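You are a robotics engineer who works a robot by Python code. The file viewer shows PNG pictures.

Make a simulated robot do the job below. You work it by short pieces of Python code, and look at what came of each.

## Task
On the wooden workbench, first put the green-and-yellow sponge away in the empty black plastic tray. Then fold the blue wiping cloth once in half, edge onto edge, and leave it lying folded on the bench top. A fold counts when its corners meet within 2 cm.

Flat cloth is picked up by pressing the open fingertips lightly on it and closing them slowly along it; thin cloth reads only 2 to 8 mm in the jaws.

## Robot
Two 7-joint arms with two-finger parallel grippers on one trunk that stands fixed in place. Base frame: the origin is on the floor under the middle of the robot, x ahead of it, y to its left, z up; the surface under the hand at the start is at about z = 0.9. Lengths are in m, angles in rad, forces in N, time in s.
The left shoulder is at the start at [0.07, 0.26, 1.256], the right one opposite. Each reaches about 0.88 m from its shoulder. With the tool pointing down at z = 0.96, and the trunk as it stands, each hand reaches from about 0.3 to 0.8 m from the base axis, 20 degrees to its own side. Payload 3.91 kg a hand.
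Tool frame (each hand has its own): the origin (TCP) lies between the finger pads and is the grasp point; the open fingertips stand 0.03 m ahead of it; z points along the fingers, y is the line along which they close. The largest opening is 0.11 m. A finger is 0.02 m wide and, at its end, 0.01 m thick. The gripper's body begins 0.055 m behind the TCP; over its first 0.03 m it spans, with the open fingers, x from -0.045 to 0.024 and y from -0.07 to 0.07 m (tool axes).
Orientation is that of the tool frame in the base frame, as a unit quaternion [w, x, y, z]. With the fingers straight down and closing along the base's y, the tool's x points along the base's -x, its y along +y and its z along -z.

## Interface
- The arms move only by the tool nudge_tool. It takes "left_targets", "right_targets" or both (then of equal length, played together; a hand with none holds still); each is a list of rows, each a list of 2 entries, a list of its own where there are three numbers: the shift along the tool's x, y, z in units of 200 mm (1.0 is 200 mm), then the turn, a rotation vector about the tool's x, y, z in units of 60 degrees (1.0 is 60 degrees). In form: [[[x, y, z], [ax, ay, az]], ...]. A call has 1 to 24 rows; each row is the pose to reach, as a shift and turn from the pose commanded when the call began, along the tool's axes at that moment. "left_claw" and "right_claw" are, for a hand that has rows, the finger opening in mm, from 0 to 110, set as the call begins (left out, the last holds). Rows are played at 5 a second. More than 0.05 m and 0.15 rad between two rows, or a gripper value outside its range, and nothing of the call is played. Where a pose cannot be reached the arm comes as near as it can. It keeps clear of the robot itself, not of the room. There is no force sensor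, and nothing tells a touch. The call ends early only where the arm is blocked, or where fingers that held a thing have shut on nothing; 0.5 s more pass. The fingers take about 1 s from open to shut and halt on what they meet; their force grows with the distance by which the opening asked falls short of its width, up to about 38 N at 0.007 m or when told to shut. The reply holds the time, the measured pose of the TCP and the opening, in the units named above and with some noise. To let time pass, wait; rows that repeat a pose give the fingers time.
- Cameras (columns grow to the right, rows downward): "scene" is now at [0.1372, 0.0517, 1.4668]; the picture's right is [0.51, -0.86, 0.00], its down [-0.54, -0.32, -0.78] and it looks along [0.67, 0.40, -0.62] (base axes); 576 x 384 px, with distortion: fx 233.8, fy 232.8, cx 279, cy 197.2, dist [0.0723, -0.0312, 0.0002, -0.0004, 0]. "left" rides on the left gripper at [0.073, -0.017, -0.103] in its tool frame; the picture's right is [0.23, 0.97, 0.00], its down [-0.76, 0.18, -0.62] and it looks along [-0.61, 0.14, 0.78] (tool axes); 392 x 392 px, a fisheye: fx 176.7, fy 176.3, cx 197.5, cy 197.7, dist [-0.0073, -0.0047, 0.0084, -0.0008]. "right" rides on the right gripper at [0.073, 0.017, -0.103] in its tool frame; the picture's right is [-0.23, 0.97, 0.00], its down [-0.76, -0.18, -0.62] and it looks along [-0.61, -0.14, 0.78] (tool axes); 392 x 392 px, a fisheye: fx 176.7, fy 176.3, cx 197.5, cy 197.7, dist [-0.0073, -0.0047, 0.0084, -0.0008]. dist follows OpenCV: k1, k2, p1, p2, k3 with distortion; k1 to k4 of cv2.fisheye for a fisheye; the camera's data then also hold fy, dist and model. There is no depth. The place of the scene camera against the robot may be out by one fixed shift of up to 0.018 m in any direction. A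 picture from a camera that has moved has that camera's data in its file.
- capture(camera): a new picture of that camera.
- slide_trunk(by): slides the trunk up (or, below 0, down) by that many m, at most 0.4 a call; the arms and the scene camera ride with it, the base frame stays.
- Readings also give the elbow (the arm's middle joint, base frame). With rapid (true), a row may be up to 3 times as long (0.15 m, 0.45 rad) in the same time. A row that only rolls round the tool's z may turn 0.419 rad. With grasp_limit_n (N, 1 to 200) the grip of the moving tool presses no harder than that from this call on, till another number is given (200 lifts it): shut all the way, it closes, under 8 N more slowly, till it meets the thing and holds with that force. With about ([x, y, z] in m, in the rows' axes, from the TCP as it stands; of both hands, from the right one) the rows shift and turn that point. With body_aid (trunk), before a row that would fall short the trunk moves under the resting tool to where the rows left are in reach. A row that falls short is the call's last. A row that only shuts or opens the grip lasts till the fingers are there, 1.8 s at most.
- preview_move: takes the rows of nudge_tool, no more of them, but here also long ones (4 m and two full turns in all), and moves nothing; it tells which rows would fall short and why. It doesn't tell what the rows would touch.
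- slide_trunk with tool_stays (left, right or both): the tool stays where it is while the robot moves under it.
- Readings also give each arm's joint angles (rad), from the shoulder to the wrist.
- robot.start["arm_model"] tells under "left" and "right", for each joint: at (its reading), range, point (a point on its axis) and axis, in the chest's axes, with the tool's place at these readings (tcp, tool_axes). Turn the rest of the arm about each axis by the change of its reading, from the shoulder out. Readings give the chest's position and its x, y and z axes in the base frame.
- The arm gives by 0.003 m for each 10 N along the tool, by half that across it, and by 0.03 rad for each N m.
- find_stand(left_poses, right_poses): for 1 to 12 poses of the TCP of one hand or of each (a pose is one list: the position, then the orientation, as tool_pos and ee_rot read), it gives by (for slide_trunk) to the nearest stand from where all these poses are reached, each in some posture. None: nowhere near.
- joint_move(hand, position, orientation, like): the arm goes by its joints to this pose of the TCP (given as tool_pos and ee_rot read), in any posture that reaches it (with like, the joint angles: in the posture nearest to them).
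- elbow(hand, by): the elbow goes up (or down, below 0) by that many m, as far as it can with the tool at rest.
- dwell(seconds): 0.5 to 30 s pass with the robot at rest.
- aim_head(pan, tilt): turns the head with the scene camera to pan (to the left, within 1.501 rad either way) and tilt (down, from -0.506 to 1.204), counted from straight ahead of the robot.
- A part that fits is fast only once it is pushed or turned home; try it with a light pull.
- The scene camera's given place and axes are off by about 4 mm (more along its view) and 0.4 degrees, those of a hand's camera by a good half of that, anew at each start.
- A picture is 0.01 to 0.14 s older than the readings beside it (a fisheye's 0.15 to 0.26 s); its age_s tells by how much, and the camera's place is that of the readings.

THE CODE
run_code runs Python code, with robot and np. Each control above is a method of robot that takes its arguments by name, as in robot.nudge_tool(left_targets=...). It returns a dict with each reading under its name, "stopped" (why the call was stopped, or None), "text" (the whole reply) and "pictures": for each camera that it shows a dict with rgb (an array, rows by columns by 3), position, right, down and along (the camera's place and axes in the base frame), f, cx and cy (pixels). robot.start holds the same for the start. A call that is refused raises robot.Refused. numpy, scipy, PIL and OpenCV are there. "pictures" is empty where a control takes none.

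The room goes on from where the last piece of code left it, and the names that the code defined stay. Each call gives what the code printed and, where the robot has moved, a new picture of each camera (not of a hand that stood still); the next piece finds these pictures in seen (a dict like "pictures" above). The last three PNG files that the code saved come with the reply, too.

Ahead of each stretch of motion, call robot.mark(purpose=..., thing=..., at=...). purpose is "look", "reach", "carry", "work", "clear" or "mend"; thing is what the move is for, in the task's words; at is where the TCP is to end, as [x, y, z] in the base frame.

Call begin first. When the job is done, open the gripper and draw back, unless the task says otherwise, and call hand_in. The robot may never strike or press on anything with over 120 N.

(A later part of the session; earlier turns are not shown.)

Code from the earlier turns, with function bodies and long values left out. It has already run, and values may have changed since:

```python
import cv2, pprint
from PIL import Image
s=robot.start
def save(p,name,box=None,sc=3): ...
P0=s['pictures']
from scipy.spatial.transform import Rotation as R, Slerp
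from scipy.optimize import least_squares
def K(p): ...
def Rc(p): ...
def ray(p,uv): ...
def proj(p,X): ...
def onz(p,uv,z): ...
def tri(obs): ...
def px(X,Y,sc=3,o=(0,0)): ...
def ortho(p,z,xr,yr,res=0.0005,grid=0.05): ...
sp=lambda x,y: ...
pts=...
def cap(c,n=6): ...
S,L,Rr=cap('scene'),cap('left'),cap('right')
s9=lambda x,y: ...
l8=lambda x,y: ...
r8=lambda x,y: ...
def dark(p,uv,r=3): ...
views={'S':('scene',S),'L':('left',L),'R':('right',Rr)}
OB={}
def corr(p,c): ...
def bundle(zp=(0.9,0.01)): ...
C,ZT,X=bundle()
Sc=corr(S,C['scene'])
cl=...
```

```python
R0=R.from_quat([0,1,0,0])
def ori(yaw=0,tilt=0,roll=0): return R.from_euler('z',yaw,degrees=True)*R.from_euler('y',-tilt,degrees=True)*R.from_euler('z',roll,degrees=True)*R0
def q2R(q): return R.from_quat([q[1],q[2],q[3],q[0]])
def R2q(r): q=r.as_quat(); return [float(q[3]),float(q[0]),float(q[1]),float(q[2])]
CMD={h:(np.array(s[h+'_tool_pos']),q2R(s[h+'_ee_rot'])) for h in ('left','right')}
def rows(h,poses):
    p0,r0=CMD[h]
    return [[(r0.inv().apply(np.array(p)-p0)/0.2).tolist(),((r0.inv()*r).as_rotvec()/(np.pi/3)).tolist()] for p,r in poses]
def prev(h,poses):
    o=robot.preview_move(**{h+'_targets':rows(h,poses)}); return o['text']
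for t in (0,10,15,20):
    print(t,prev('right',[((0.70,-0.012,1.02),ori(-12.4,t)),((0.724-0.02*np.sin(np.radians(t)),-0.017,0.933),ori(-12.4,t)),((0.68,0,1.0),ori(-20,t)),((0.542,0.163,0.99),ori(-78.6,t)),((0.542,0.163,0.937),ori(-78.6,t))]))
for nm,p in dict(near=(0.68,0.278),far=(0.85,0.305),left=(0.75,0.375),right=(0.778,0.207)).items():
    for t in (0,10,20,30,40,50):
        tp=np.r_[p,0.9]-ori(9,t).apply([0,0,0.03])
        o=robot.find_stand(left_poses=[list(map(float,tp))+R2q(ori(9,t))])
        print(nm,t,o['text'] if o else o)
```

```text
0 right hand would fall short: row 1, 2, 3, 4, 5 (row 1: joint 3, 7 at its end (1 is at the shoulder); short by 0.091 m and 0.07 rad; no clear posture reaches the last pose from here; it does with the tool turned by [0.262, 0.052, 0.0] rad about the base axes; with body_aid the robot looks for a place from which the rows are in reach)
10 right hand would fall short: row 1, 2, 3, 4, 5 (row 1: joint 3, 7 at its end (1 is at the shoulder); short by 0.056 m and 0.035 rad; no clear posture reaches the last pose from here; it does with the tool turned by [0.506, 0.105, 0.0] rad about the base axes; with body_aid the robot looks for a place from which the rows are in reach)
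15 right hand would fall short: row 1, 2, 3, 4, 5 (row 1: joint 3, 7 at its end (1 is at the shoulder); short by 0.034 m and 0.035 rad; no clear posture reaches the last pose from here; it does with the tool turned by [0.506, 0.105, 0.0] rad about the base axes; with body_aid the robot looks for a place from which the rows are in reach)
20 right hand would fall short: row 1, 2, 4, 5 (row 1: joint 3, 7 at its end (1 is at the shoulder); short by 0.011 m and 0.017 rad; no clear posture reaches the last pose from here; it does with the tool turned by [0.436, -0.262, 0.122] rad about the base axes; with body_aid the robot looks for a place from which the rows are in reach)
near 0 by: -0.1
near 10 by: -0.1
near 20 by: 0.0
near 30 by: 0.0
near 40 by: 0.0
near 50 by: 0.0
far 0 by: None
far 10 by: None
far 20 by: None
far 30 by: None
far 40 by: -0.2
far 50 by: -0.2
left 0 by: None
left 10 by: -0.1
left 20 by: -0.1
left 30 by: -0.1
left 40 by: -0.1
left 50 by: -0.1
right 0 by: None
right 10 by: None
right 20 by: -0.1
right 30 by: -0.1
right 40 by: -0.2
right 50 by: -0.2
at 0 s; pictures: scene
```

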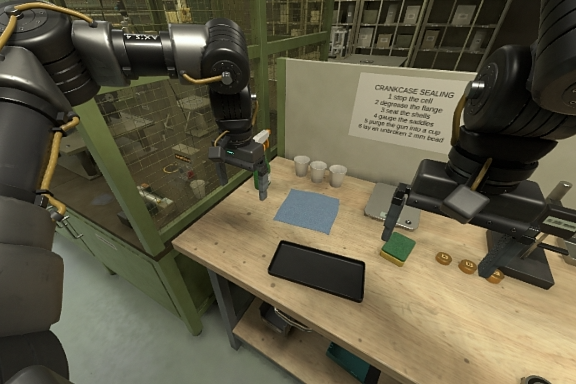

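```python
AM={h:{k:np.array(v) for k,v in s['arm_model'][h].items()} for h in ('left','right')}
def rod(a,t):
    a=a/np.linalg.norm(a);Kx=np.array([[0,-a[2],a[1]],[a[2],0,-a[0]],[-a[1],a[0],0]]);return np.eye(3)+np.sin(t)*Kx+(1-np.cos(t))*Kx@Kx
def fk(h,q,cz=1.2554,full=False):
    m=AM[h];M=np.eye(3);t=np.array([0.0002,0.0005,cz]);P=[];A=[]
    for i in range(7):
        P.append(M@m['point'][i]+t);A.append(M@m['axis'][i])
        Ri=rod(m['axis'][i],q[i]-m['at'][i]); t=t+M@(m['point'][i]-Ri@m['point'][i]); M=M@Ri
    p=M@m['tcp']+t;T=M@m['tool_axes'].T
    return (p,T,np.array(P),np.array(A)) if full else (p,T)
def ik(h,p,r,q0,cz=1.2554,w=0.003):
    m=AM[h];T0=r.as_matrix();lo,hi=m['range'][:,0]+0.03,m['range'][:,1]-0.03;q0=np.clip(q0,lo+1e-4,hi-1e-4)
    def f(q):
        a,T=fk(h,q,cz);return np.r_[a-p,0.2*R.from_matrix(T@T0.T).as_rotvec(),w*(q-q0)]
    def J(q):
        a,T,P,A=fk(h,q,cz,True);return np.vstack([np.cross(A,a-P).T,0.2*A.T,w*np.eye(7)])
    o=least_squares(f,q0,J,bounds=(lo,hi),max_nfev=60);return o.x,np.linalg.norm(o.fun[:6])
Q={h:np.array(s[h+'_joint angles']) for h in AM}
rng=np.random.default_rng(0)
def sols(h,p,r,cz,n=8):
    out=[]
    for i in range(n):
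        q0=Q[h] if i==0 else rng.uniform(*AM[h]['range'].T)
        q,e=ik(h,np.array(p),r,q0,cz,0.0005); out.append((round(e,4),q))
    return out
for cz in (1.2554,1.155,1.08):
  for t in (10,20,25,30,40):
    r=ori(-12.4,t); o=sols('right',np.array([0.72,-0.016,0.913])-r.apply([0,0,0.018]),r,cz,5)
    print(cz,t,o[0],min(o,key=lambda a:a[0]))
for cz in (1.2554,1.155):
  for t in (20,30,40):
    r=ori(-12.4,t); o=sols('left',np.array([0.72,-0.016,0.913])-r.apply([0,0,0.018]),r,cz,5)
    print('L',cz,t,o[0],min(o,key=lambda a:a[0]))
    r=ori(-78.6,t); o=sols('left',np.array([0.542,0.163,0.916])-r.apply([0,0,0.018]),r,cz,5)
    print(' L tray',cz,t,o[0],min(o,key=lambda a:a[0]))
    for yw in (-78.6,101.4):
      r=ori(yw,t); o=sols('right',np.array([0.55,0.125,0.916])-r.apply([0,0,0.018]),r,cz,5)
      print(' R tray',yw,cz,t,o[0],min(o,key=lambda a:a[0]))
```

```text
1.2554 10 (np.float64(0.041), array([ 1.7233, -0.2474, -2.5356,  0.8833, -0.669 ,  0.4383, -2.972 ])) (np.float64(0.0064), array([ 1.4837, -0.3714,  2.5356,  0.2268,  0.7904,  0.9041, -1.7402]))
1.2554 20 (np.float64(0.0265), array([ 1.7284, -0.2753, -2.5356,  0.943 , -0.7185,  0.2581, -2.972 ])) (np.float64(0.0265), array([ 1.7284, -0.2753, -2.5356,  0.943 , -0.7185,  0.2581, -2.972 ]))
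1.2554 25 (np.float64(0.0194), array([ 1.725 , -0.2889, -2.5356,  0.967 , -0.7429,  0.1667, -2.972 ])) (np.float64(0.0), array([ 1.0153, -0.1777, -0.5453,  0.8291, -0.6959, -1.4383,  1.4318]))
1.2554 30 (np.float64(0.0126), array([ 1.7174, -0.302 , -2.5356,  0.9869, -0.7673,  0.0738, -2.972 ])) (np.float64(0.0126), array([ 1.7174, -0.302 , -2.5356,  0.9869, -0.7673,  0.0738, -2.972 ]))
1.2554 40 (np.float64(0.0), array([ 1.6887, -0.3262, -2.5353,  1.0134, -0.8164, -0.1195, -2.972 ])) (np.float64(0.0), array([ 1.6887, -0.3262, -2.5353,  1.0134, -0.8164, -0.1195, -2.972 ]))
1.155 10 (np.float64(0.0339), array([ 1.9128, -0.2452, -2.5356,  0.941 , -0.6848,  0.5936, -2.972 ])) (np.float64(0.0), array([ 1.3049, -0.2908, -0.1105,  0.4641, -0.7646, -1.6521,  1.2865]))
1.155 20 (np.float64(0.0187), array([ 1.9289, -0.2746, -2.5356,  1.0087, -0.7307,  0.4217, -2.972 ])) (np.float64(0.0), array([ 1.6948, -0.3185, -2.0511,  0.4492, -1.252 ,  0.2185,  2.6297]))
1.155 25 (np.float64(0.0111), array([ 1.9316, -0.289 , -2.5356,  1.0377, -0.7534,  0.3352, -2.972 ])) (np.float64(0.0), array([ 1.6432, -0.2131, -1.7035,  0.6114, -1.3227, -0.2152,  2.6031]))
1.155 30 (np.float64(0.0036), array([ 1.9307, -0.303 , -2.5356,  1.0637, -0.7762,  0.2474, -2.972 ])) (np.float64(0.0001), array([ 0.9817, -0.2042, -0.538 ,  1.1453, -0.1102, -1.7066,  0.8629]))
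1.155 40 (np.float64(0.0), array([ 1.9327, -0.3155, -2.5195,  1.1681, -0.8234,  0.0098, -2.9072])) (np.float64(0.0), array([ 1.9327, -0.3155, -2.5195,  1.1681, -0.8234,  0.0098, -2.9072]))
1.08 10 (np.float64(0.0346), array([ 2.0425, -0.241 , -2.5356,  0.9546, -0.6872,  0.7092, -2.972 ])) (np.float64(0.0125), array([ 1.8737, -0.3656, -2.5356,  0.4871, -1.053 ,  0.8893,  2.8399]))
1.08 20 (np.float64(0.0192), array([ 2.0666, -0.2713, -2.5356,  1.0271, -0.7307,  0.5424, -2.972 ])) (np.float64(0.0192), array([ 2.0666, -0.2713, -2.5356,  1.0271, -0.7307,  0.5424, -2.972 ]))
1.08 25 (np.float64(0.0115), array([ 2.0736, -0.2864, -2.5356,  1.0589, -0.7522,  0.4591, -2.972 ])) (np.float64(0.0), array([ 1.8062, -0.2467, -1.8338,  0.5947, -1.3656,  0.0121,  2.6403]))
1.08 30 (np.float64(0.0037), array([ 2.0774, -0.3013, -2.5356,  1.088 , -0.7738,  0.375 , -2.972 ])) (np.float64(0.0), array([ 1.2616, -0.3714, -0.7391,  0.7394,  1.4131, -1.7605, -0.4632]))
1.08 40 (np.float64(0.0), array([ 2.0778, -0.2963, -2.4765,  1.1986, -0.8499,  0.118 , -2.9331])) (np.float64(0.0), array([ 2.0778, -0.2963, -2.4765,  1.1986, -0.8499,  0.118 , -2.9331]))
L 1.2554 20 (np.float64(0.0), array([ 1.5448, -0.2941, -2.1748,  0.5181, -0.9474,  0.2581,  2.3657])) (np.float64(0.0), array([ 1.5448, -0.2941, -2.1748,  0.5181, -0.9474,  0.2581,  2.3657]))
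 L tray 1.2554 20 (np.float64(0.0), array([ 1.718 ,  0.546 , -2.1097,  1.7599, -0.7499,  0.1002,  1.4124])) (np.float64(0.0), array([ 1.718 ,  0.546 , -2.1097,  1.7599, -0.7499,  0.1002,  1.4124]))
 R tray -78.6 1.2554 20 (np.float64(0.0648), array([ 1.5371, -0.3714, -1.7837,  0.9388, -1.4361, -0.0793, -2.0426])) (np.float64(0.049), array([ 0.8025, -0.3714, -0.9685,  1.1399,  0.3532, -1.9771,  1.9357]))
 R tray 101.4 1.2554 20 (np.float64(0.2479), array([ 1.7114, -0.3714, -2.344 ,  2.1781, -1.4361, -1.2647, -2.972 ])) (np.float64(0.0), array([ 1.6624, -0.2066, -2.1176,  1.1166, -0.7329,  0.4334,  1.3106]))
L 1.2554 30 (np.float64(0.0), array([ 1.5721, -0.1313, -2.0664,  0.9112, -0.8439, -0.1171,  2.4875])) (np.float64(0.0), array([ 1.5721, -0.1313, -2.0664,  0.9112, -0.8439, -0.1171,  2.4875]))
 L tray 1.2554 30 (np.float64(0.0), array([ 1.6595,  0.6591, -2.0848,  1.781 , -0.601 ,  0.1152,  1.3206])) (np.float64(0.0), array([ 1.6595,  0.6591, -2.0848,  1.781 , -0.601 ,  0.1152,  1.3206]))
 R tray -78.6 1.2554 30 (np.float64(0.0918), array([ 1.5599, -0.3714, -1.8438,  1.0076, -1.4361, -0.0917, -1.9921])) (np.float64(0.0613), array([ 0.831 , -0.3714, -1.0484,  1.091 ,  0.2453, -1.9771,  2.0418]))
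 R tray 101.4 1.2554 30 (np.float64(0.2389), array([ 1.6805, -0.3714, -2.3923,  2.1578, -1.4361, -1.3943, -2.972 ])) (np.float64(0.0), array([ 1.6298, -0.0979, -2.1151,  1.1988, -0.5479,  0.4247,  1.3214]))
L 1.2554 40 (np.float64(0.0), array([ 1.5235, -0.0321, -1.9804,  1.1066, -0.7635, -0.4305,  2.4647])) (np.float64(0.0), array([ 1.5235, -0.0321, -1.9804,  1.1066, -0.7635, -0.4305,  2.4647]))
 L tray 1.2554 40 (np.float64(0.0), array([ 1.5845,  0.7516, -2.0624,  1.7782, -0.4421,  0.1663,  1.2297])) (np.float64(0.0), array([ 1.5845,  0.7516, -2.0624,  1.7782, -0.4421,  0.1663,  1.2297]))
 R tray -78.6 1.2554 40 (np.float64(0.1196), array([ 1.5769, -0.3714, -1.8948,  1.0616, -1.4361, -0.1079, -1.9631])) (np.float64(0.0759), array([ 0.8581, -0.3714, -1.1355,  1.044 ,  0.1668, -1.9771,  2.1145]))
 R tray 101.4 1.2554 40 (np.float64(0.2323), array([ 1.6472, -0.3714, -2.4384,  2.1301, -1.4361, -1.5204, -2.972 ])) (np.float64(0.0), array([ 1.7188, -0.1348, -2.5356,  1.2537,  0.1332,  0.4671,  1.6599]))
L 1.155 20 (np.float64(0.0), array([ 1.7592, -0.2512, -2.1575,  0.6876, -1.0208,  0.3452,  2.449 ])) (np.float64(0.0), array([ 1.7592, -0.2512, -2.1575,  0.6876, -1.0208,  0.3452,  2.449 ]))
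 L tray 1.155 20 (np.float64(0.0), array([ 1.9004,  0.5802, -2.0228,  1.8339, -0.8881,  0.2357,  1.4995])) (np.float64(0.0), array([ 1.9004,  0.5802, -2.0228,  1.8339, -0.8881,  0.2357,  1.4995]))
 R tray -78.6 1.155 20 (np.float64(0.0636), array([ 1.8027, -0.3714, -1.8442,  1.0525, -1.4361,  0.2031, -1.9512])) (np.float64(0.0636), array([ 1.8027, -0.3714, -1.8442,  1.0525, -1.4361,  0.2031, -1.9512]))
 R tray 101.4 1.155 20 (np.float64(0.0709), array([ 1.4559, -0.3714, -2.5356,  0.0649,  1.4361,  1.7859, -2.972 ])) (np.float64(0.0), array([ 1.7377, -0.1545, -1.7984,  1.1223, -1.0789,  0.407 ,  1.1898]))
L 1.155 30 (np.float64(0.0), array([ 1.7817, -0.1127, -2.068 ,  1.0299, -0.9259,  0.004 ,  2.5905])) (np.float64(0.0), array([ 1.7817, -0.1127, -2.068 ,  1.0299, -0.9259,  0.004 ,  2.5905]))
 L tray 1.155 30 (np.float64(0.0), array([ 1.8446,  0.6989, -1.9977,  1.8686, -0.7505,  0.2247,  1.4368])) (np.float64(0.0), array([ 1.8446,  0.6989, -1.9977,  1.8686, -0.7505,  0.2247,  1.4368]))
 R tray -78.6 1.155 30 (np.float64(0.0905), array([ 1.8271, -0.3714, -1.8844,  1.1254, -1.4361,  0.1797, -1.9103])) (np.float64(0.0905), array([ 1.8271, -0.3714, -1.8844,  1.1254, -1.4361,  0.1797, -1.9103]))
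 R tray 101.4 1.155 30 (np.float64(0.233), array([ 1.8974, -0.3714, -2.2398,  2.2802, -1.4361, -1.2538, -2.972 ])) (np.float64(0.0719), array([ 1.4457, -0.3714, -2.5356,  0.0649,  1.4361,  1.7052, -2.972 ]))
L 1.155 40 (np.float64(0.0), array([ 1.7473, -0.0255, -1.9992,  1.2256, -0.8773, -0.3022,  2.6239])) (np.float64(0.0), array([ 1.7473, -0.0255, -1.9992,  1.2256, -0.8773, -0.3022,  2.6239]))
 L tray 1.155 40 (np.float64(0.0), array([ 1.774 ,  0.801 , -1.98  ,  1.8842, -0.5969,  0.2399,  1.3656])) (np.float64(0.0), array([ 1.774 ,  0.801 , -1.98  ,  1.8842, -0.5969,  0.2399,  1.3656]))
 R tray -78.6 1.155 40 (np.float64(0.1181), array([ 1.8476, -0.3714, -1.9215,  1.1868, -1.4361,  0.1574, -1.8861])) (np.float64(0.1064), array([ 0.9734, -0.3714, -1.0939,  1.1177,  0.185 , -1.9771,  2.0255]))
 R tray 101.4 1.155 40 (np.float64(0.2259), array([ 1.8626, -0.3714, -2.2886,  2.2589, -1.4361, -1.3886, -2.972 ])) (np.float64(0.053), array([ 1.5271, -0.3714,  2.5356,  0.1826,  1.4361,  0.2179,  2.972 ]))
at 0 s; pictures: none, as the robot has not moved
```

```python
import time,os
print(os.cpu_count())
from scipy.interpolate import PchipInterpolator, CubicSpline
def path(h,way,step=0.04,astep=0.12,n=None,start=None):
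    w=[start or CMD[h]]+[(np.array(p,float),r) for p,r in way]
    d=[max(np.linalg.norm(b[0]-a[0])/step,(a[1].inv()*b[1]).magnitude()/astep,1e-3) for a,b in zip(w,w[1:])]
    u=np.r_[0,np.cumsum(d)]; f=PchipInterpolator(u,np.array([a[0] for a in w])); sl=Slerp(u,R.concatenate([a[1] for a in w]))
    if n is None: n=int(np.ceil(u[-1]))+2
    v=np.minimum(1,np.minimum(np.arange(n)+1,n-np.arange(n))/3.); t=np.clip(np.cumsum(v)/v.sum()*u[-1],0,u[-1])
    return [(f(x),sl(x)) for x in t]
LAST={}
def go(left=None,right=None,**kw):
    global LAST
    a={}
    if left: a['left_targets']=rows('left',left)
    if right: a['right_targets']=rows('right',right)
    o=robot.nudge_tool(**a,**kw); LAST=o
    for h,P in (('left',left),('right',right)):
        if P:
            CMD[h]=(np.array(P[-1][0]),P[-1][1]); Q[h]=np.array(o[h+'_joint angles'])
            print(h,'pos',np.array(o[h+'_tool_pos']),'err',np.array(o[h+'_tool_pos'])-CMD[h][0],'rot',(q2R(o[h+'_ee_rot'])*CMD[h][1].inv()).as_rotvec(),'w',o[h+'_gripper_width'],'q',Q[h])
    print('t',o['time'],'stopped',o['stopped'],'chest',o['chest position'])
    if o['stopped']: print(o['text'])
    return o
rs=ori(-12.4,26); sc0=np.array([0.722,-0.017,0.913]); gS=sc0-rs.apply([0,0,0.021]); pre=gS-rs.apply([0,0,0.075])
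pl=path('left',[((0.63,0.14,1.06),ori(-8,17)),(pre,rs)])
print(len(pl),gS,pre)
print(prev('left',pl+[(gS,rs)]))
q=Q['left']
for p,r in pl+[(gS,rs)]:
    q,e=ik('left',p,r,q); P=fk('left',q,full=True)[2]
    seg=np.vstack([np.linspace(P[3],P[4],10),np.linspace(P[4],P[5],4)])
    rh=np.array([[0.457,0.045,1.19],[0.457,0.055,1.25],[0.457,0.08,1.30],[0.48,0.08,1.33]])
    print(round(e,4),q,P[3],np.linalg.norm(seg[:,None]-rh[None],axis=2).min().round(3))
```

```text
2
14 [ 0.713  -0.015   0.9319] [ 0.6809 -0.008   0.9993]
every row is in reach
0.0 [ 2.2023  0.7488 -2.0793  1.7448 -1.4316  0.4209  2.4757] [0.3175 0.4982 1.418 ] 0.272
0.0 [ 2.1713  0.7121 -2.0616  1.7432 -1.3927  0.3913  2.515 ] [0.3293 0.487  1.4156] 0.254
0.0 [ 2.1265  0.6537 -2.039   1.7333 -1.3398  0.3437  2.5656] [0.3468 0.4686 1.4111] 0.227
0.0 [ 2.0839  0.5917 -2.0212  1.7148 -1.2925  0.2939  2.6068] [0.3638 0.4483 1.4057] 0.2
0.0 [ 2.0436  0.5267 -2.008   1.6879 -1.2499  0.2433  2.6391] [0.3798 0.4263 1.3994] 0.173
0.0 [ 2.0052  0.4589 -1.9991  1.6528 -1.211   0.1931  2.6632] [0.3945 0.4028 1.392 ] 0.147
0.0 [ 1.9685  0.3889 -1.9943  1.6094 -1.1748  0.1444  2.6796] [0.4076 0.3777 1.3837] 0.124
0.0 [ 1.933   0.3167 -1.9934  1.5578 -1.1403  0.0982  2.6887] [0.419  0.3514 1.3743] 0.104
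0.0 [ 1.898   0.2427 -1.9957  1.495  -1.1067  0.0595  2.6902] [0.4284 0.3239 1.3638] 0.092
0.0 [ 1.8626  0.1665 -2.0012  1.421  -1.073   0.0282  2.6848] [0.4356 0.2953 1.352 ] 0.085
0.0 [ 1.8268  0.0878 -2.0108  1.337  -1.0385  0.0022  2.6733] [0.4404 0.2656 1.339 ] 0.078
0.0 [ 1.7898  0.0058 -2.0248  1.2411 -1.0026 -0.0169  2.6556] [0.4425 0.2348 1.3246] 0.073
0.0 [ 1.7638 -0.051  -2.037   1.1693 -0.9779 -0.025   2.6403] [0.4422 0.2135 1.3142] 0.067
0.0 [ 1.7502 -0.0802 -2.044   1.1305 -0.9653 -0.0274  2.6315] [0.4415 0.2026 1.3086] 0.061
0.0001 [ 1.5952 -0.1909 -2.1536  0.8088 -0.8502  0.0532  2.5063] [0.437  0.1632 1.2475] 0.071
at 0 s; pictures: scene
```

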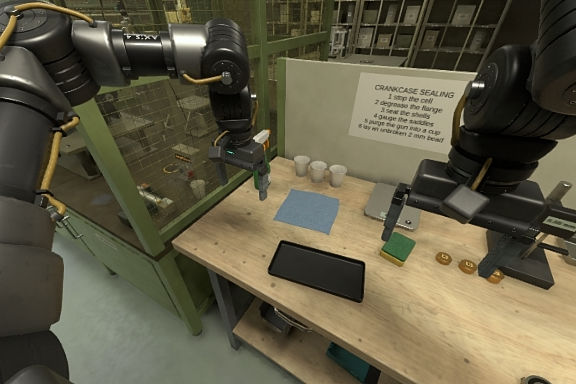

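```python
pr=path('right',[((0.45,-0.19,1.218),ori(-20,0))],n=9); pr=pr+[pr[-1]]*(len(pl)-len(pr))
t=robot.preview_move(left_targets=rows('left',pl),right_targets=rows('right',pr))['text']; print(t)
if 'every row is in reach' in t:
    robot.mark(purpose='reach',thing='green-and-yellow sponge',at=gS.tolist())
    o=go(pl,pr,left_claw=95)
    L1=cap('left'); S1=cap('scene'); save(L1,'a.png',None,3)
    Image.fromarray(ortho(corr(L1,C['left']),0.926,(0.6,0.85),(-0.15,0.1),0.0004)).save('b.png')
```

```text
every row is in reach
left pos [ 0.6789 -0.0071  0.9983] err [-0.002   0.0009 -0.001 ] rot [-0.0001  0.0034  0.0044] w 0.095 q [ 1.749 -0.079 -2.039  1.134 -0.972 -0.03   2.635]
right pos [ 0.4489 -0.1912  1.2177] err [-0.0011 -0.0012 -0.0003] rot [-0.0027 -0.0036  0.0033] w 0.11 q [ 2.522  0.405 -2.178  2.019 -1.044  0.698 -2.833]
t 3.5 stopped None chest [0.0003, 0.0012, 1.2551]
at 3 s; pictures: scene, right, left, a.png, b.png
```

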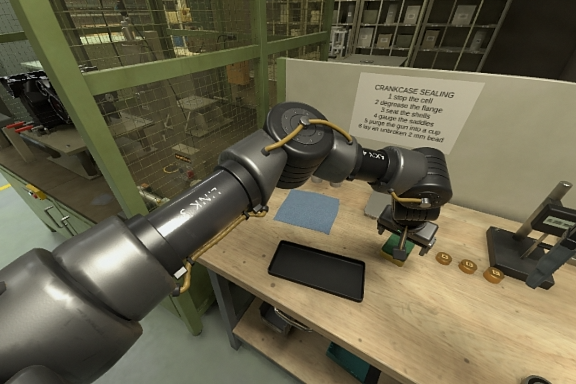

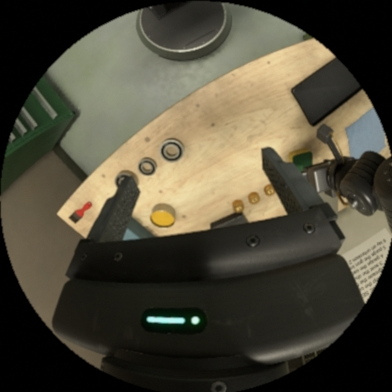

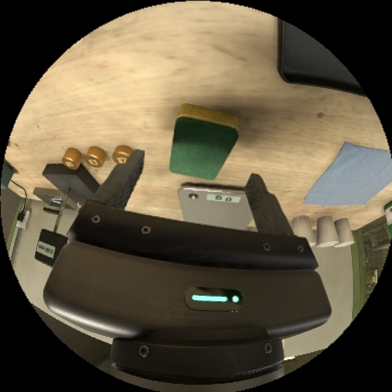

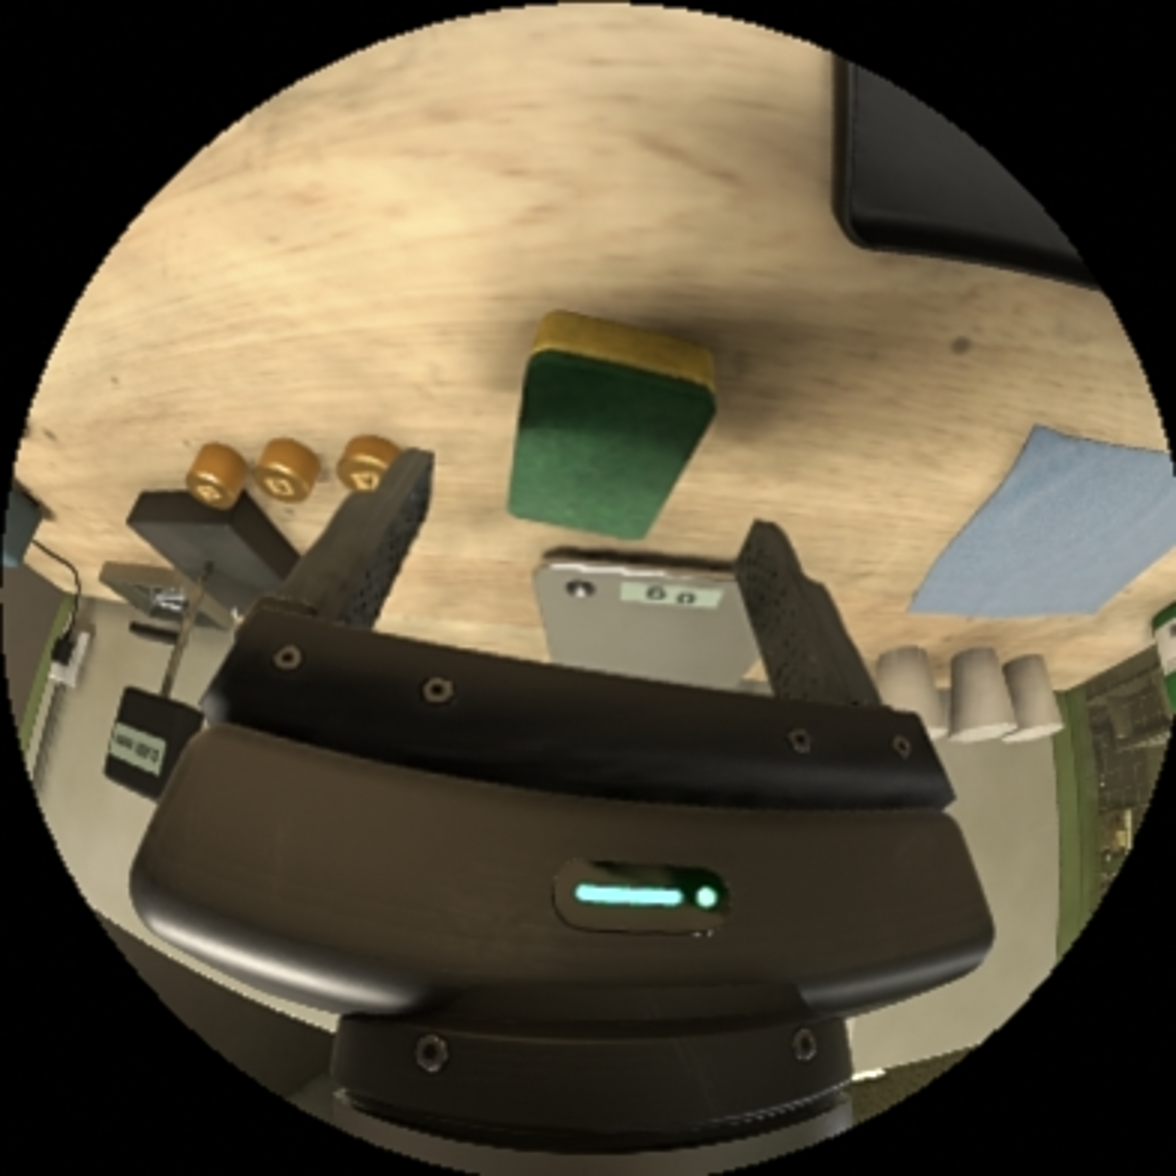

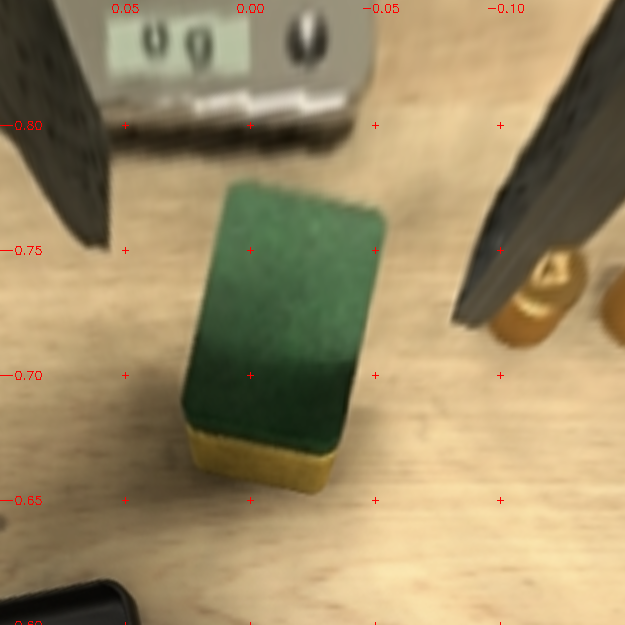

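```python
views['L1']=('left',L1)
OB['k5'][1]['L1']=dark(L1,px(960,345),5)
OB['sNL'][1]['L1']=px(724,395);OB['sNR'][1]['L1']=px(531,350);OB['sFR'][1]['L1']=px(508,515);OB['sFL'][1]['L1']=px(647,542)
OB['cNR']=(False,{'S':s9(576,541),'L1':px(1035,425)})
OB['cFR']=(False,{'S':s9(668,220),'L1':px(907,609)})
OB['cFL']=(False,{'S':s9(236,124),'L1':px(1097,612)})
C,ZT,X=bundle()
for k in X: print(k,X[k])
print(np.mean([X[k] for k in ('sNL','sNR','sFR','sFL')],0))
save(L1,'a.png',(285,125,392,225),9)
```

```text
cost 20.5838419387118 58 z 0.8990986922427543 0.0019129447409453341
{'scene': array([ 0.007 , -0.0117,  0.015 ,  0.0003,  0.0021,  0.0053]), 'left': array([-0.0008,  0.0006, -0.0037,  0.0019, -0.0009,  0.0002]), 'right': array([ 0.0016, -0.0012,  0.007 ,  0.0001, -0.0009, -0.0006])}
k1 [0.4424 0.2433 0.8991]
k2 [0.5076 0.3157 0.8991]
k3 [0.6341 0.4641 0.8991]
k4 [0.4618 0.3523 0.8991]
k5 [0.6571 0.1196 0.8991]
cNL [0.6506 0.3726 0.9002]
sNL [0.6811 0.0271 0.9283]
sNR [ 0.6686 -0.0352  0.9275]
sFR [ 0.7576 -0.0543  0.9308]
sFL [0.7702 0.0084 0.9315]
tNL [0.4594 0.2737 0.9096]
tNR [0.5073 0.0296 0.9123]
tFR [0.6238 0.0546 0.9152]
tFL [0.5751 0.2967 0.9148]
cNR [0.6834 0.1795 0.8998]
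cFR [0.8784 0.2126 0.8967]
cFL [0.8396 0.4014 0.9021]
[ 0.7194 -0.0135  0.9295]
at 3 s; pictures: a.png
```

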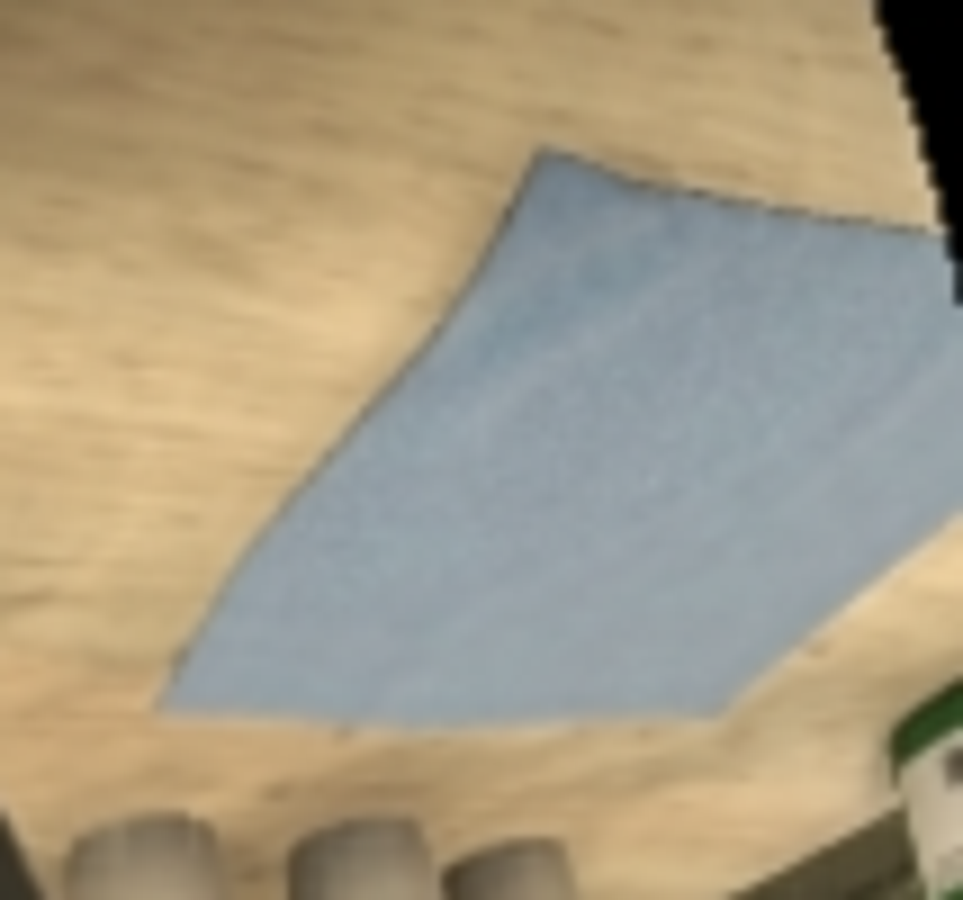

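```python
gS=np.array([0.7215,-0.0143,0.918])-rs.apply([0,0,0.021])
pl=path('left',[(gS,rs)],step=0.03); print(prev('left',pl))
robot.mark(purpose='reach',thing='green-and-yellow sponge',at=gS.tolist())
o=go(pl)
if not o['stopped']:
    o=go([CMD['left']],left_claw=0,grasp_limit_n=12)
L2=cap('left'); save(L2,'a.png',None,3)
```

```text
every row is in reach
left pos [ 0.7107 -0.014   0.9372] err [-0.0018 -0.0017  0.0003] rot [-0.0016  0.0035  0.0021] w 0.095 q [ 1.576 -0.168 -2.049  0.808 -0.913 -0.01   2.44 ]
t 4.8 stopped None chest [0.0006, 0.0002, 1.2585]
left pos [ 0.7117 -0.0133  0.9394] err [-0.0008 -0.001   0.0025] rot [-0.      0.0053 -0.0038] w 0.0436 q [ 1.576 -0.166 -2.046  0.803 -0.915 -0.009  2.429]
t 9.6 stopped None chest [0.0004, 0.0005, 1.2585]
at 10 s; pictures: scene, left, a.png
```

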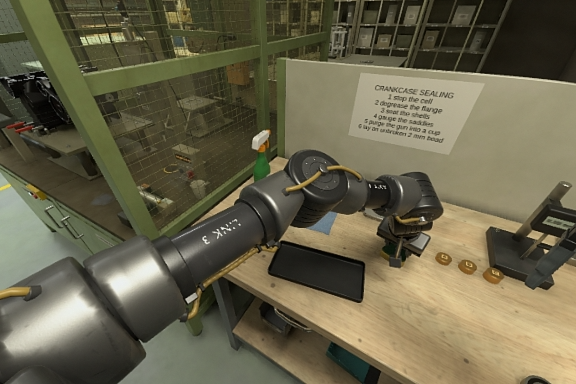

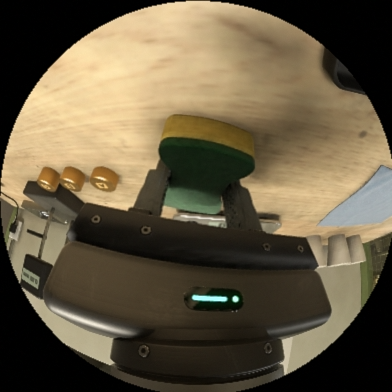

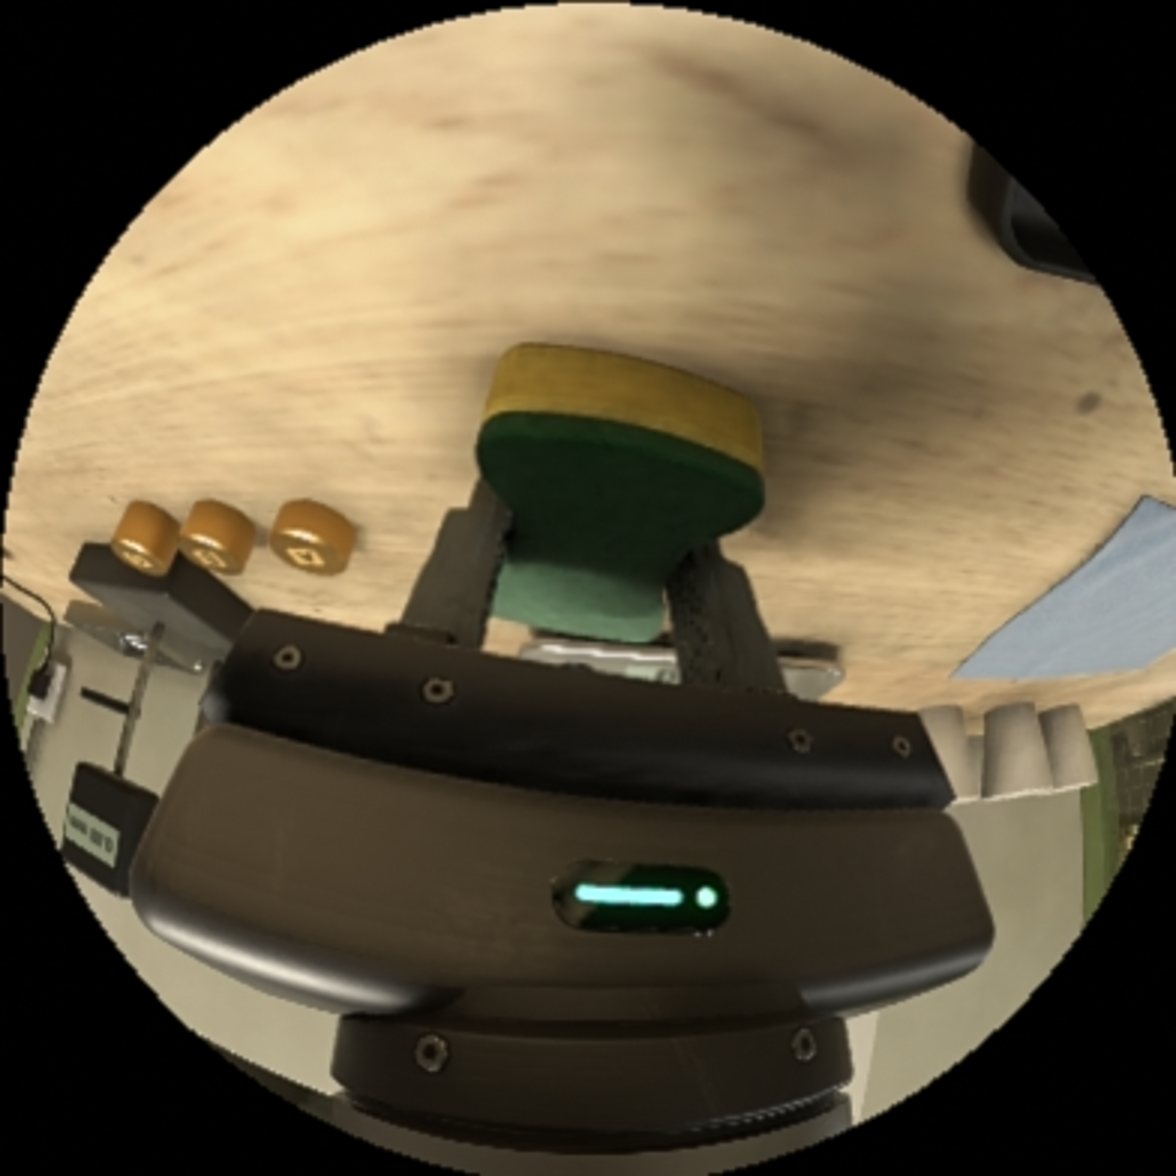

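```python
rt=ori(-79.6,26)
cT=np.array([0.5414,0.1637])+0.02*np.array([np.cos(np.radians(-78.7)),np.sin(np.radians(-78.7))])
gT=np.r_[cT,0.924]-rt.apply([0,0,0.021])
pl=path('left',[(gS+[-0.025,0.012,0.045],ori(-16,26)),((0.60,0.10,1.0),ori(-55,26)),(gT+[0,0,0.03],rt)],step=0.035)
t=prev('left',pl+[(gT,rt)]);print(t,len(pl))
if 'every row' in t:
    robot.mark(purpose='carry',thing='green-and-yellow sponge',at=gT.tolist())
    o=go(pl)
    L3=cap('left'); save(L3,'a.png',None,3)
    L3c=corr(L3,C['left'])
    Image.fromarray(np.hstack([ortho(L3c,z,(0.4,0.7),(0.0,0.33),0.0005) for z in (0.914,0.93+CMD['left'][0][2]-0.9385)])).save('b.png')
```

```text
every row is in reach 13
left pos [0.5427 0.1542 0.9728] err [-0.001   0.0011 -0.0001] rot [-0.0036  0.0022 -0.0003] w 0.0476 q [ 1.798  0.574 -2.135  1.812 -0.648  0.159  1.44 ]
t 12.6 stopped None chest [-0.0005, 0.0005, 1.2562]
at 13 s; pictures: scene, left, a.png, b.png
```

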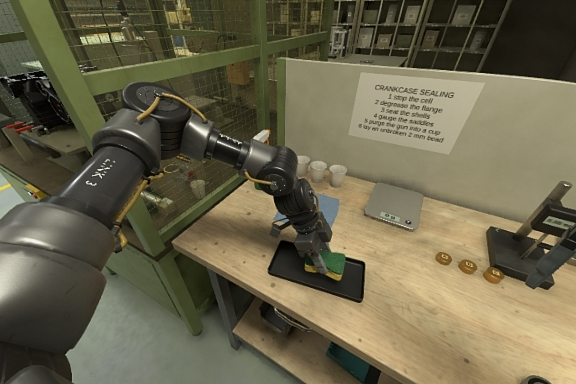

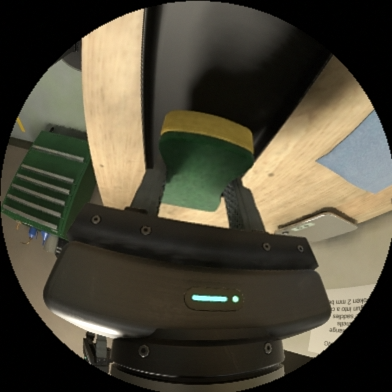

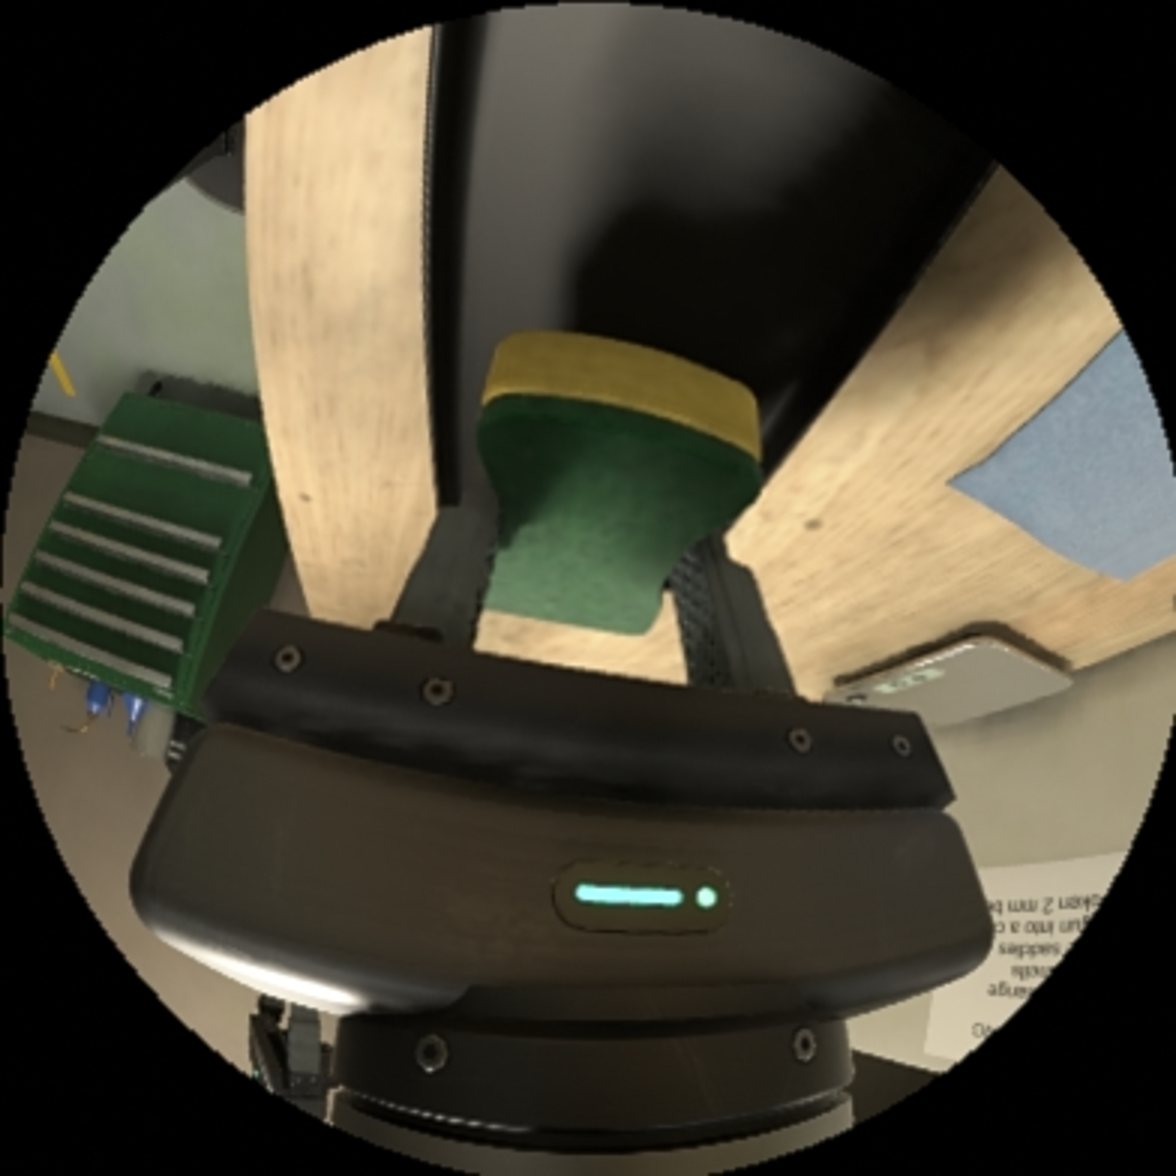

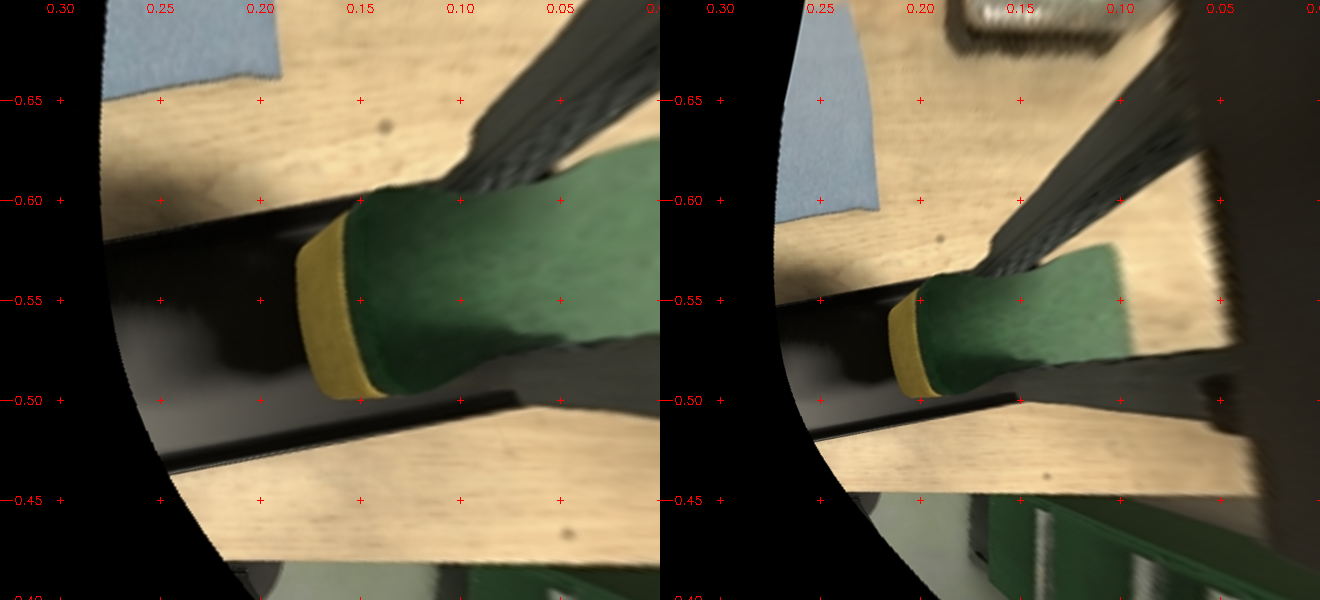

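```python
gT=gT+[0.001,0,-0.0015]
robot.mark(purpose='carry',thing='green-and-yellow sponge',at=gT.tolist())
o=go(path('left',[(gT,rt)],step=0.02))
robot.mark(purpose='clear',thing='green-and-yellow sponge',at=gT.tolist())
o=go([CMD['left']],left_claw=77)
L4=cap('left'); save(L4,'a.png',None,3); S4=cap('scene'); save(S4,'b.png',(240,160,400,310),6)
```

```text
left pos [0.542 0.151 0.942] err [-0.0027 -0.0021  0.0006] rot [-0.0005  0.0053 -0.0012] w 0.0407 q [ 1.731  0.56  -2.142  1.77  -0.623  0.133  1.401]
t 13.9 stopped None chest [-0.0009, 0.0003, 1.2563]
left pos [0.5436 0.1516 0.9411] err [-0.0011 -0.0015 -0.0003] rot [-0.0005  0.0053 -0.0012] w 0.0768 q [ 1.728  0.56  -2.142  1.768 -0.623  0.131  1.4  ]
t 14.6 stopped None chest [-0.0005, 0.0005, 1.2562]
at 15 s; pictures: scene, left, a.png, b.png
```

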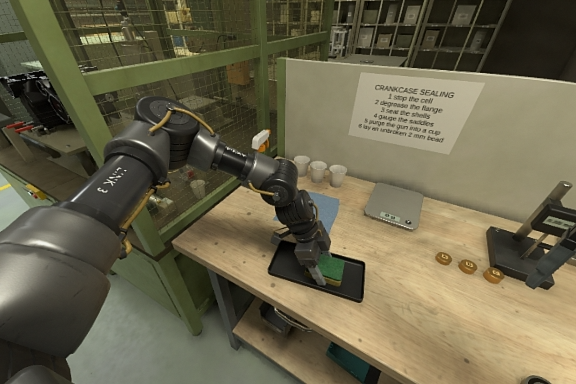

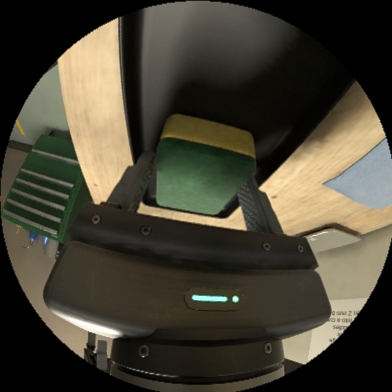

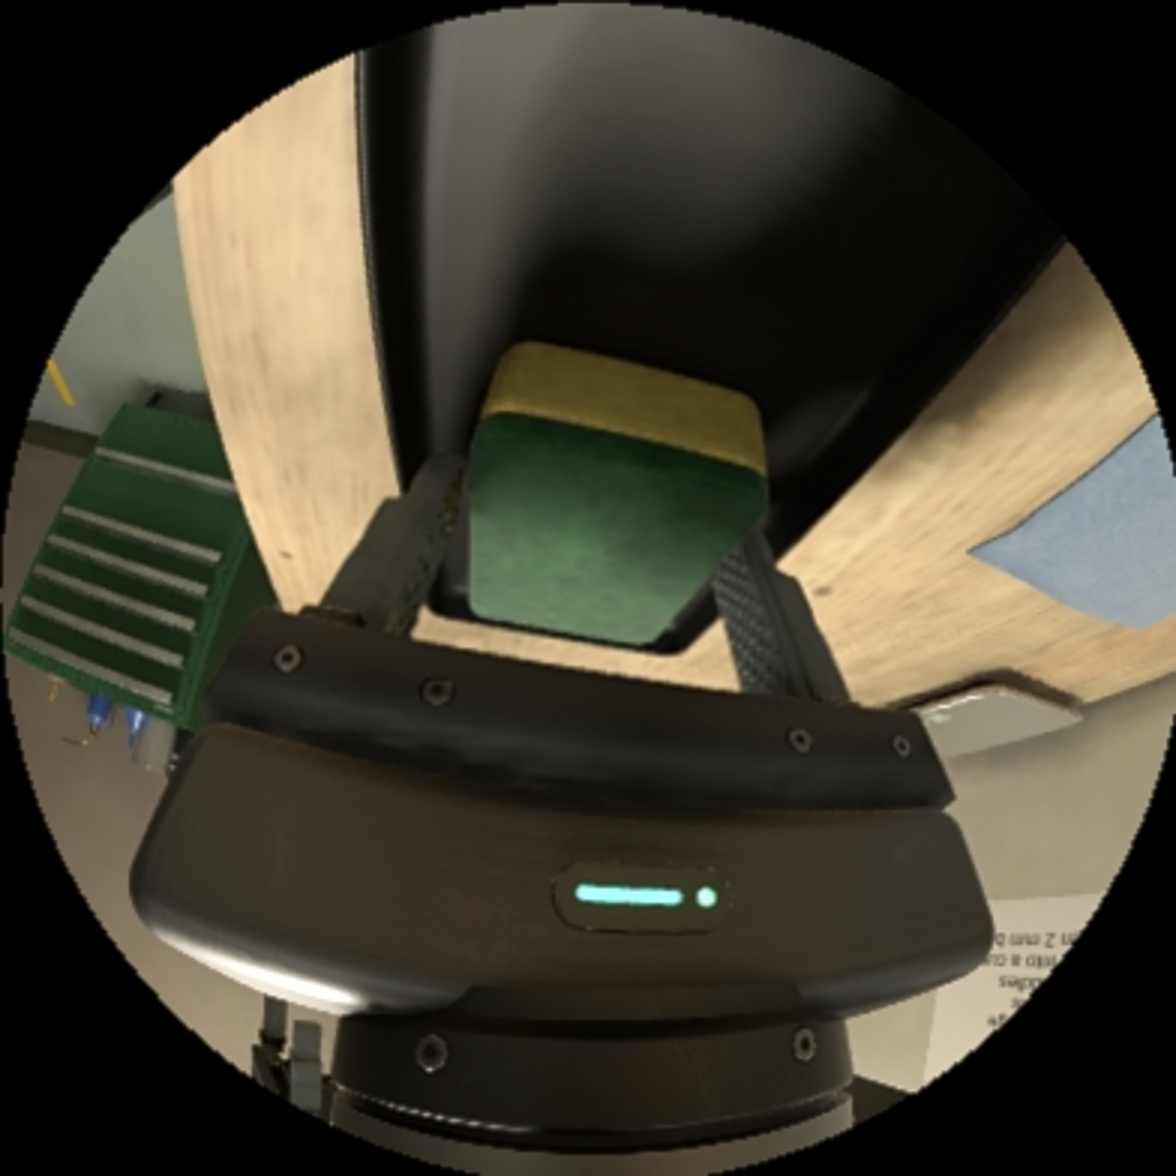

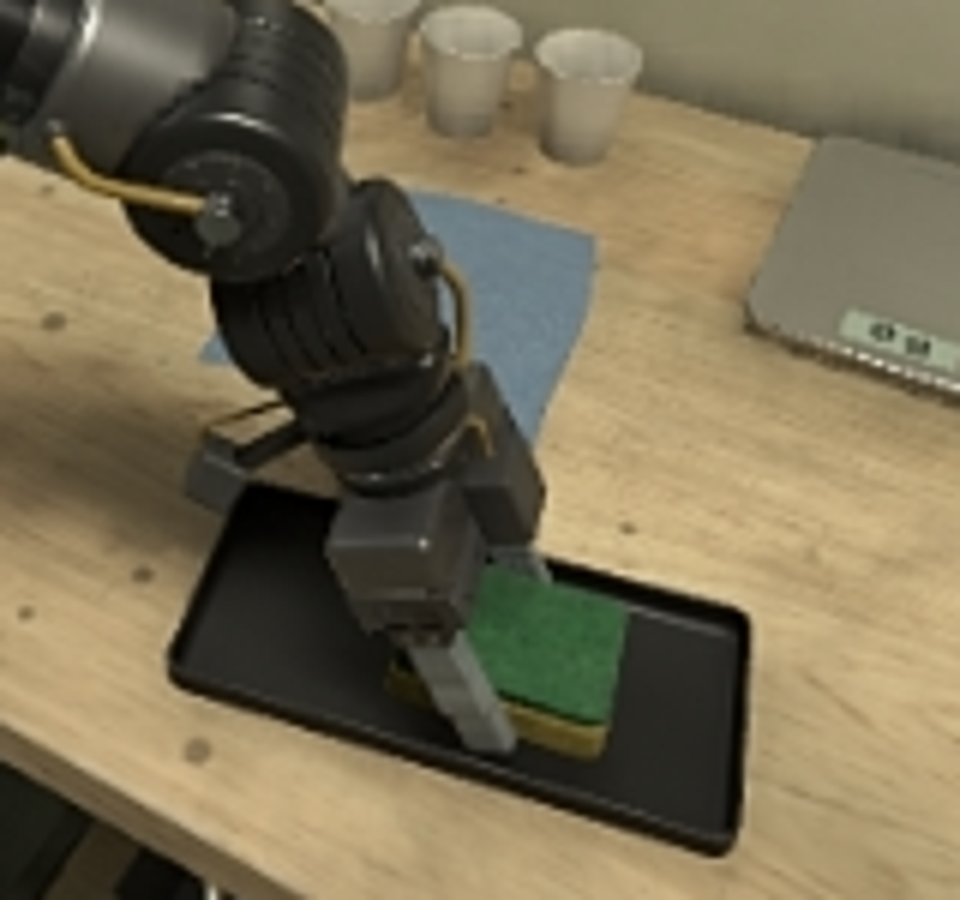

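```python
for n,p,k5,c in (('L2',L2,(1088,402),(1143,494)),('L3',L3,(812,524),(946,483)),('L4',L4,(822,591),(968,551))):
    views[n]=('left',p); OB['k5'][1][n]=dark(p,px(*k5),5); OB['cNR'][1][n]=px(*c)
OB['cFR'][1]['L2']=px(949,677);OB['cFR'][1]['L3']=px(1126,581);OB['cFL'][1]['L2']=px(1131,673)
OB['k6']=(True,{'R':dark(Rr,r8(116,42),3),'L3':dark(L3,px(304,498),4),'L4':dark(L4,px(286,555),4)})
C,ZT,X=bundle()
for k in ('cNL','cNR','cFR','cFL'): print(k,X[k])
ims=[ortho(corr(p,C[c]),ZT+0.001,(0.62,0.92),(0.15,0.43),0.0005) for c,p in (views[n] for n in ('S','L','R','L1','L2','L3'))]
Image.fromarray(np.vstack([np.hstack(ims[:3]),np.hstack(ims[3:])])).save('a.png')
import shutil; print(shutil.which('gcc'),shutil.which('cc'))
```

```text
cost 151.22948568783025 80 z 0.8998086224230754 0.0016394453141332778
{'scene': array([ 0.0042, -0.0117,  0.0162,  0.0016,  0.0036,  0.0072]), 'left': array([ 0.0032, -0.0011, -0.0033, -0.0031, -0.0051, -0.0018]), 'right': array([ 0.0045, -0.0026,  0.0074,  0.0008, -0.0005,  0.0017])}
cNL [0.6501 0.3747 0.9012]
cNR [0.6833 0.1815 0.8989]
cFR [0.8762 0.213  0.8989]
cFL [0.8514 0.4073 0.8981]
None None
at 15 s; pictures: a.png
```

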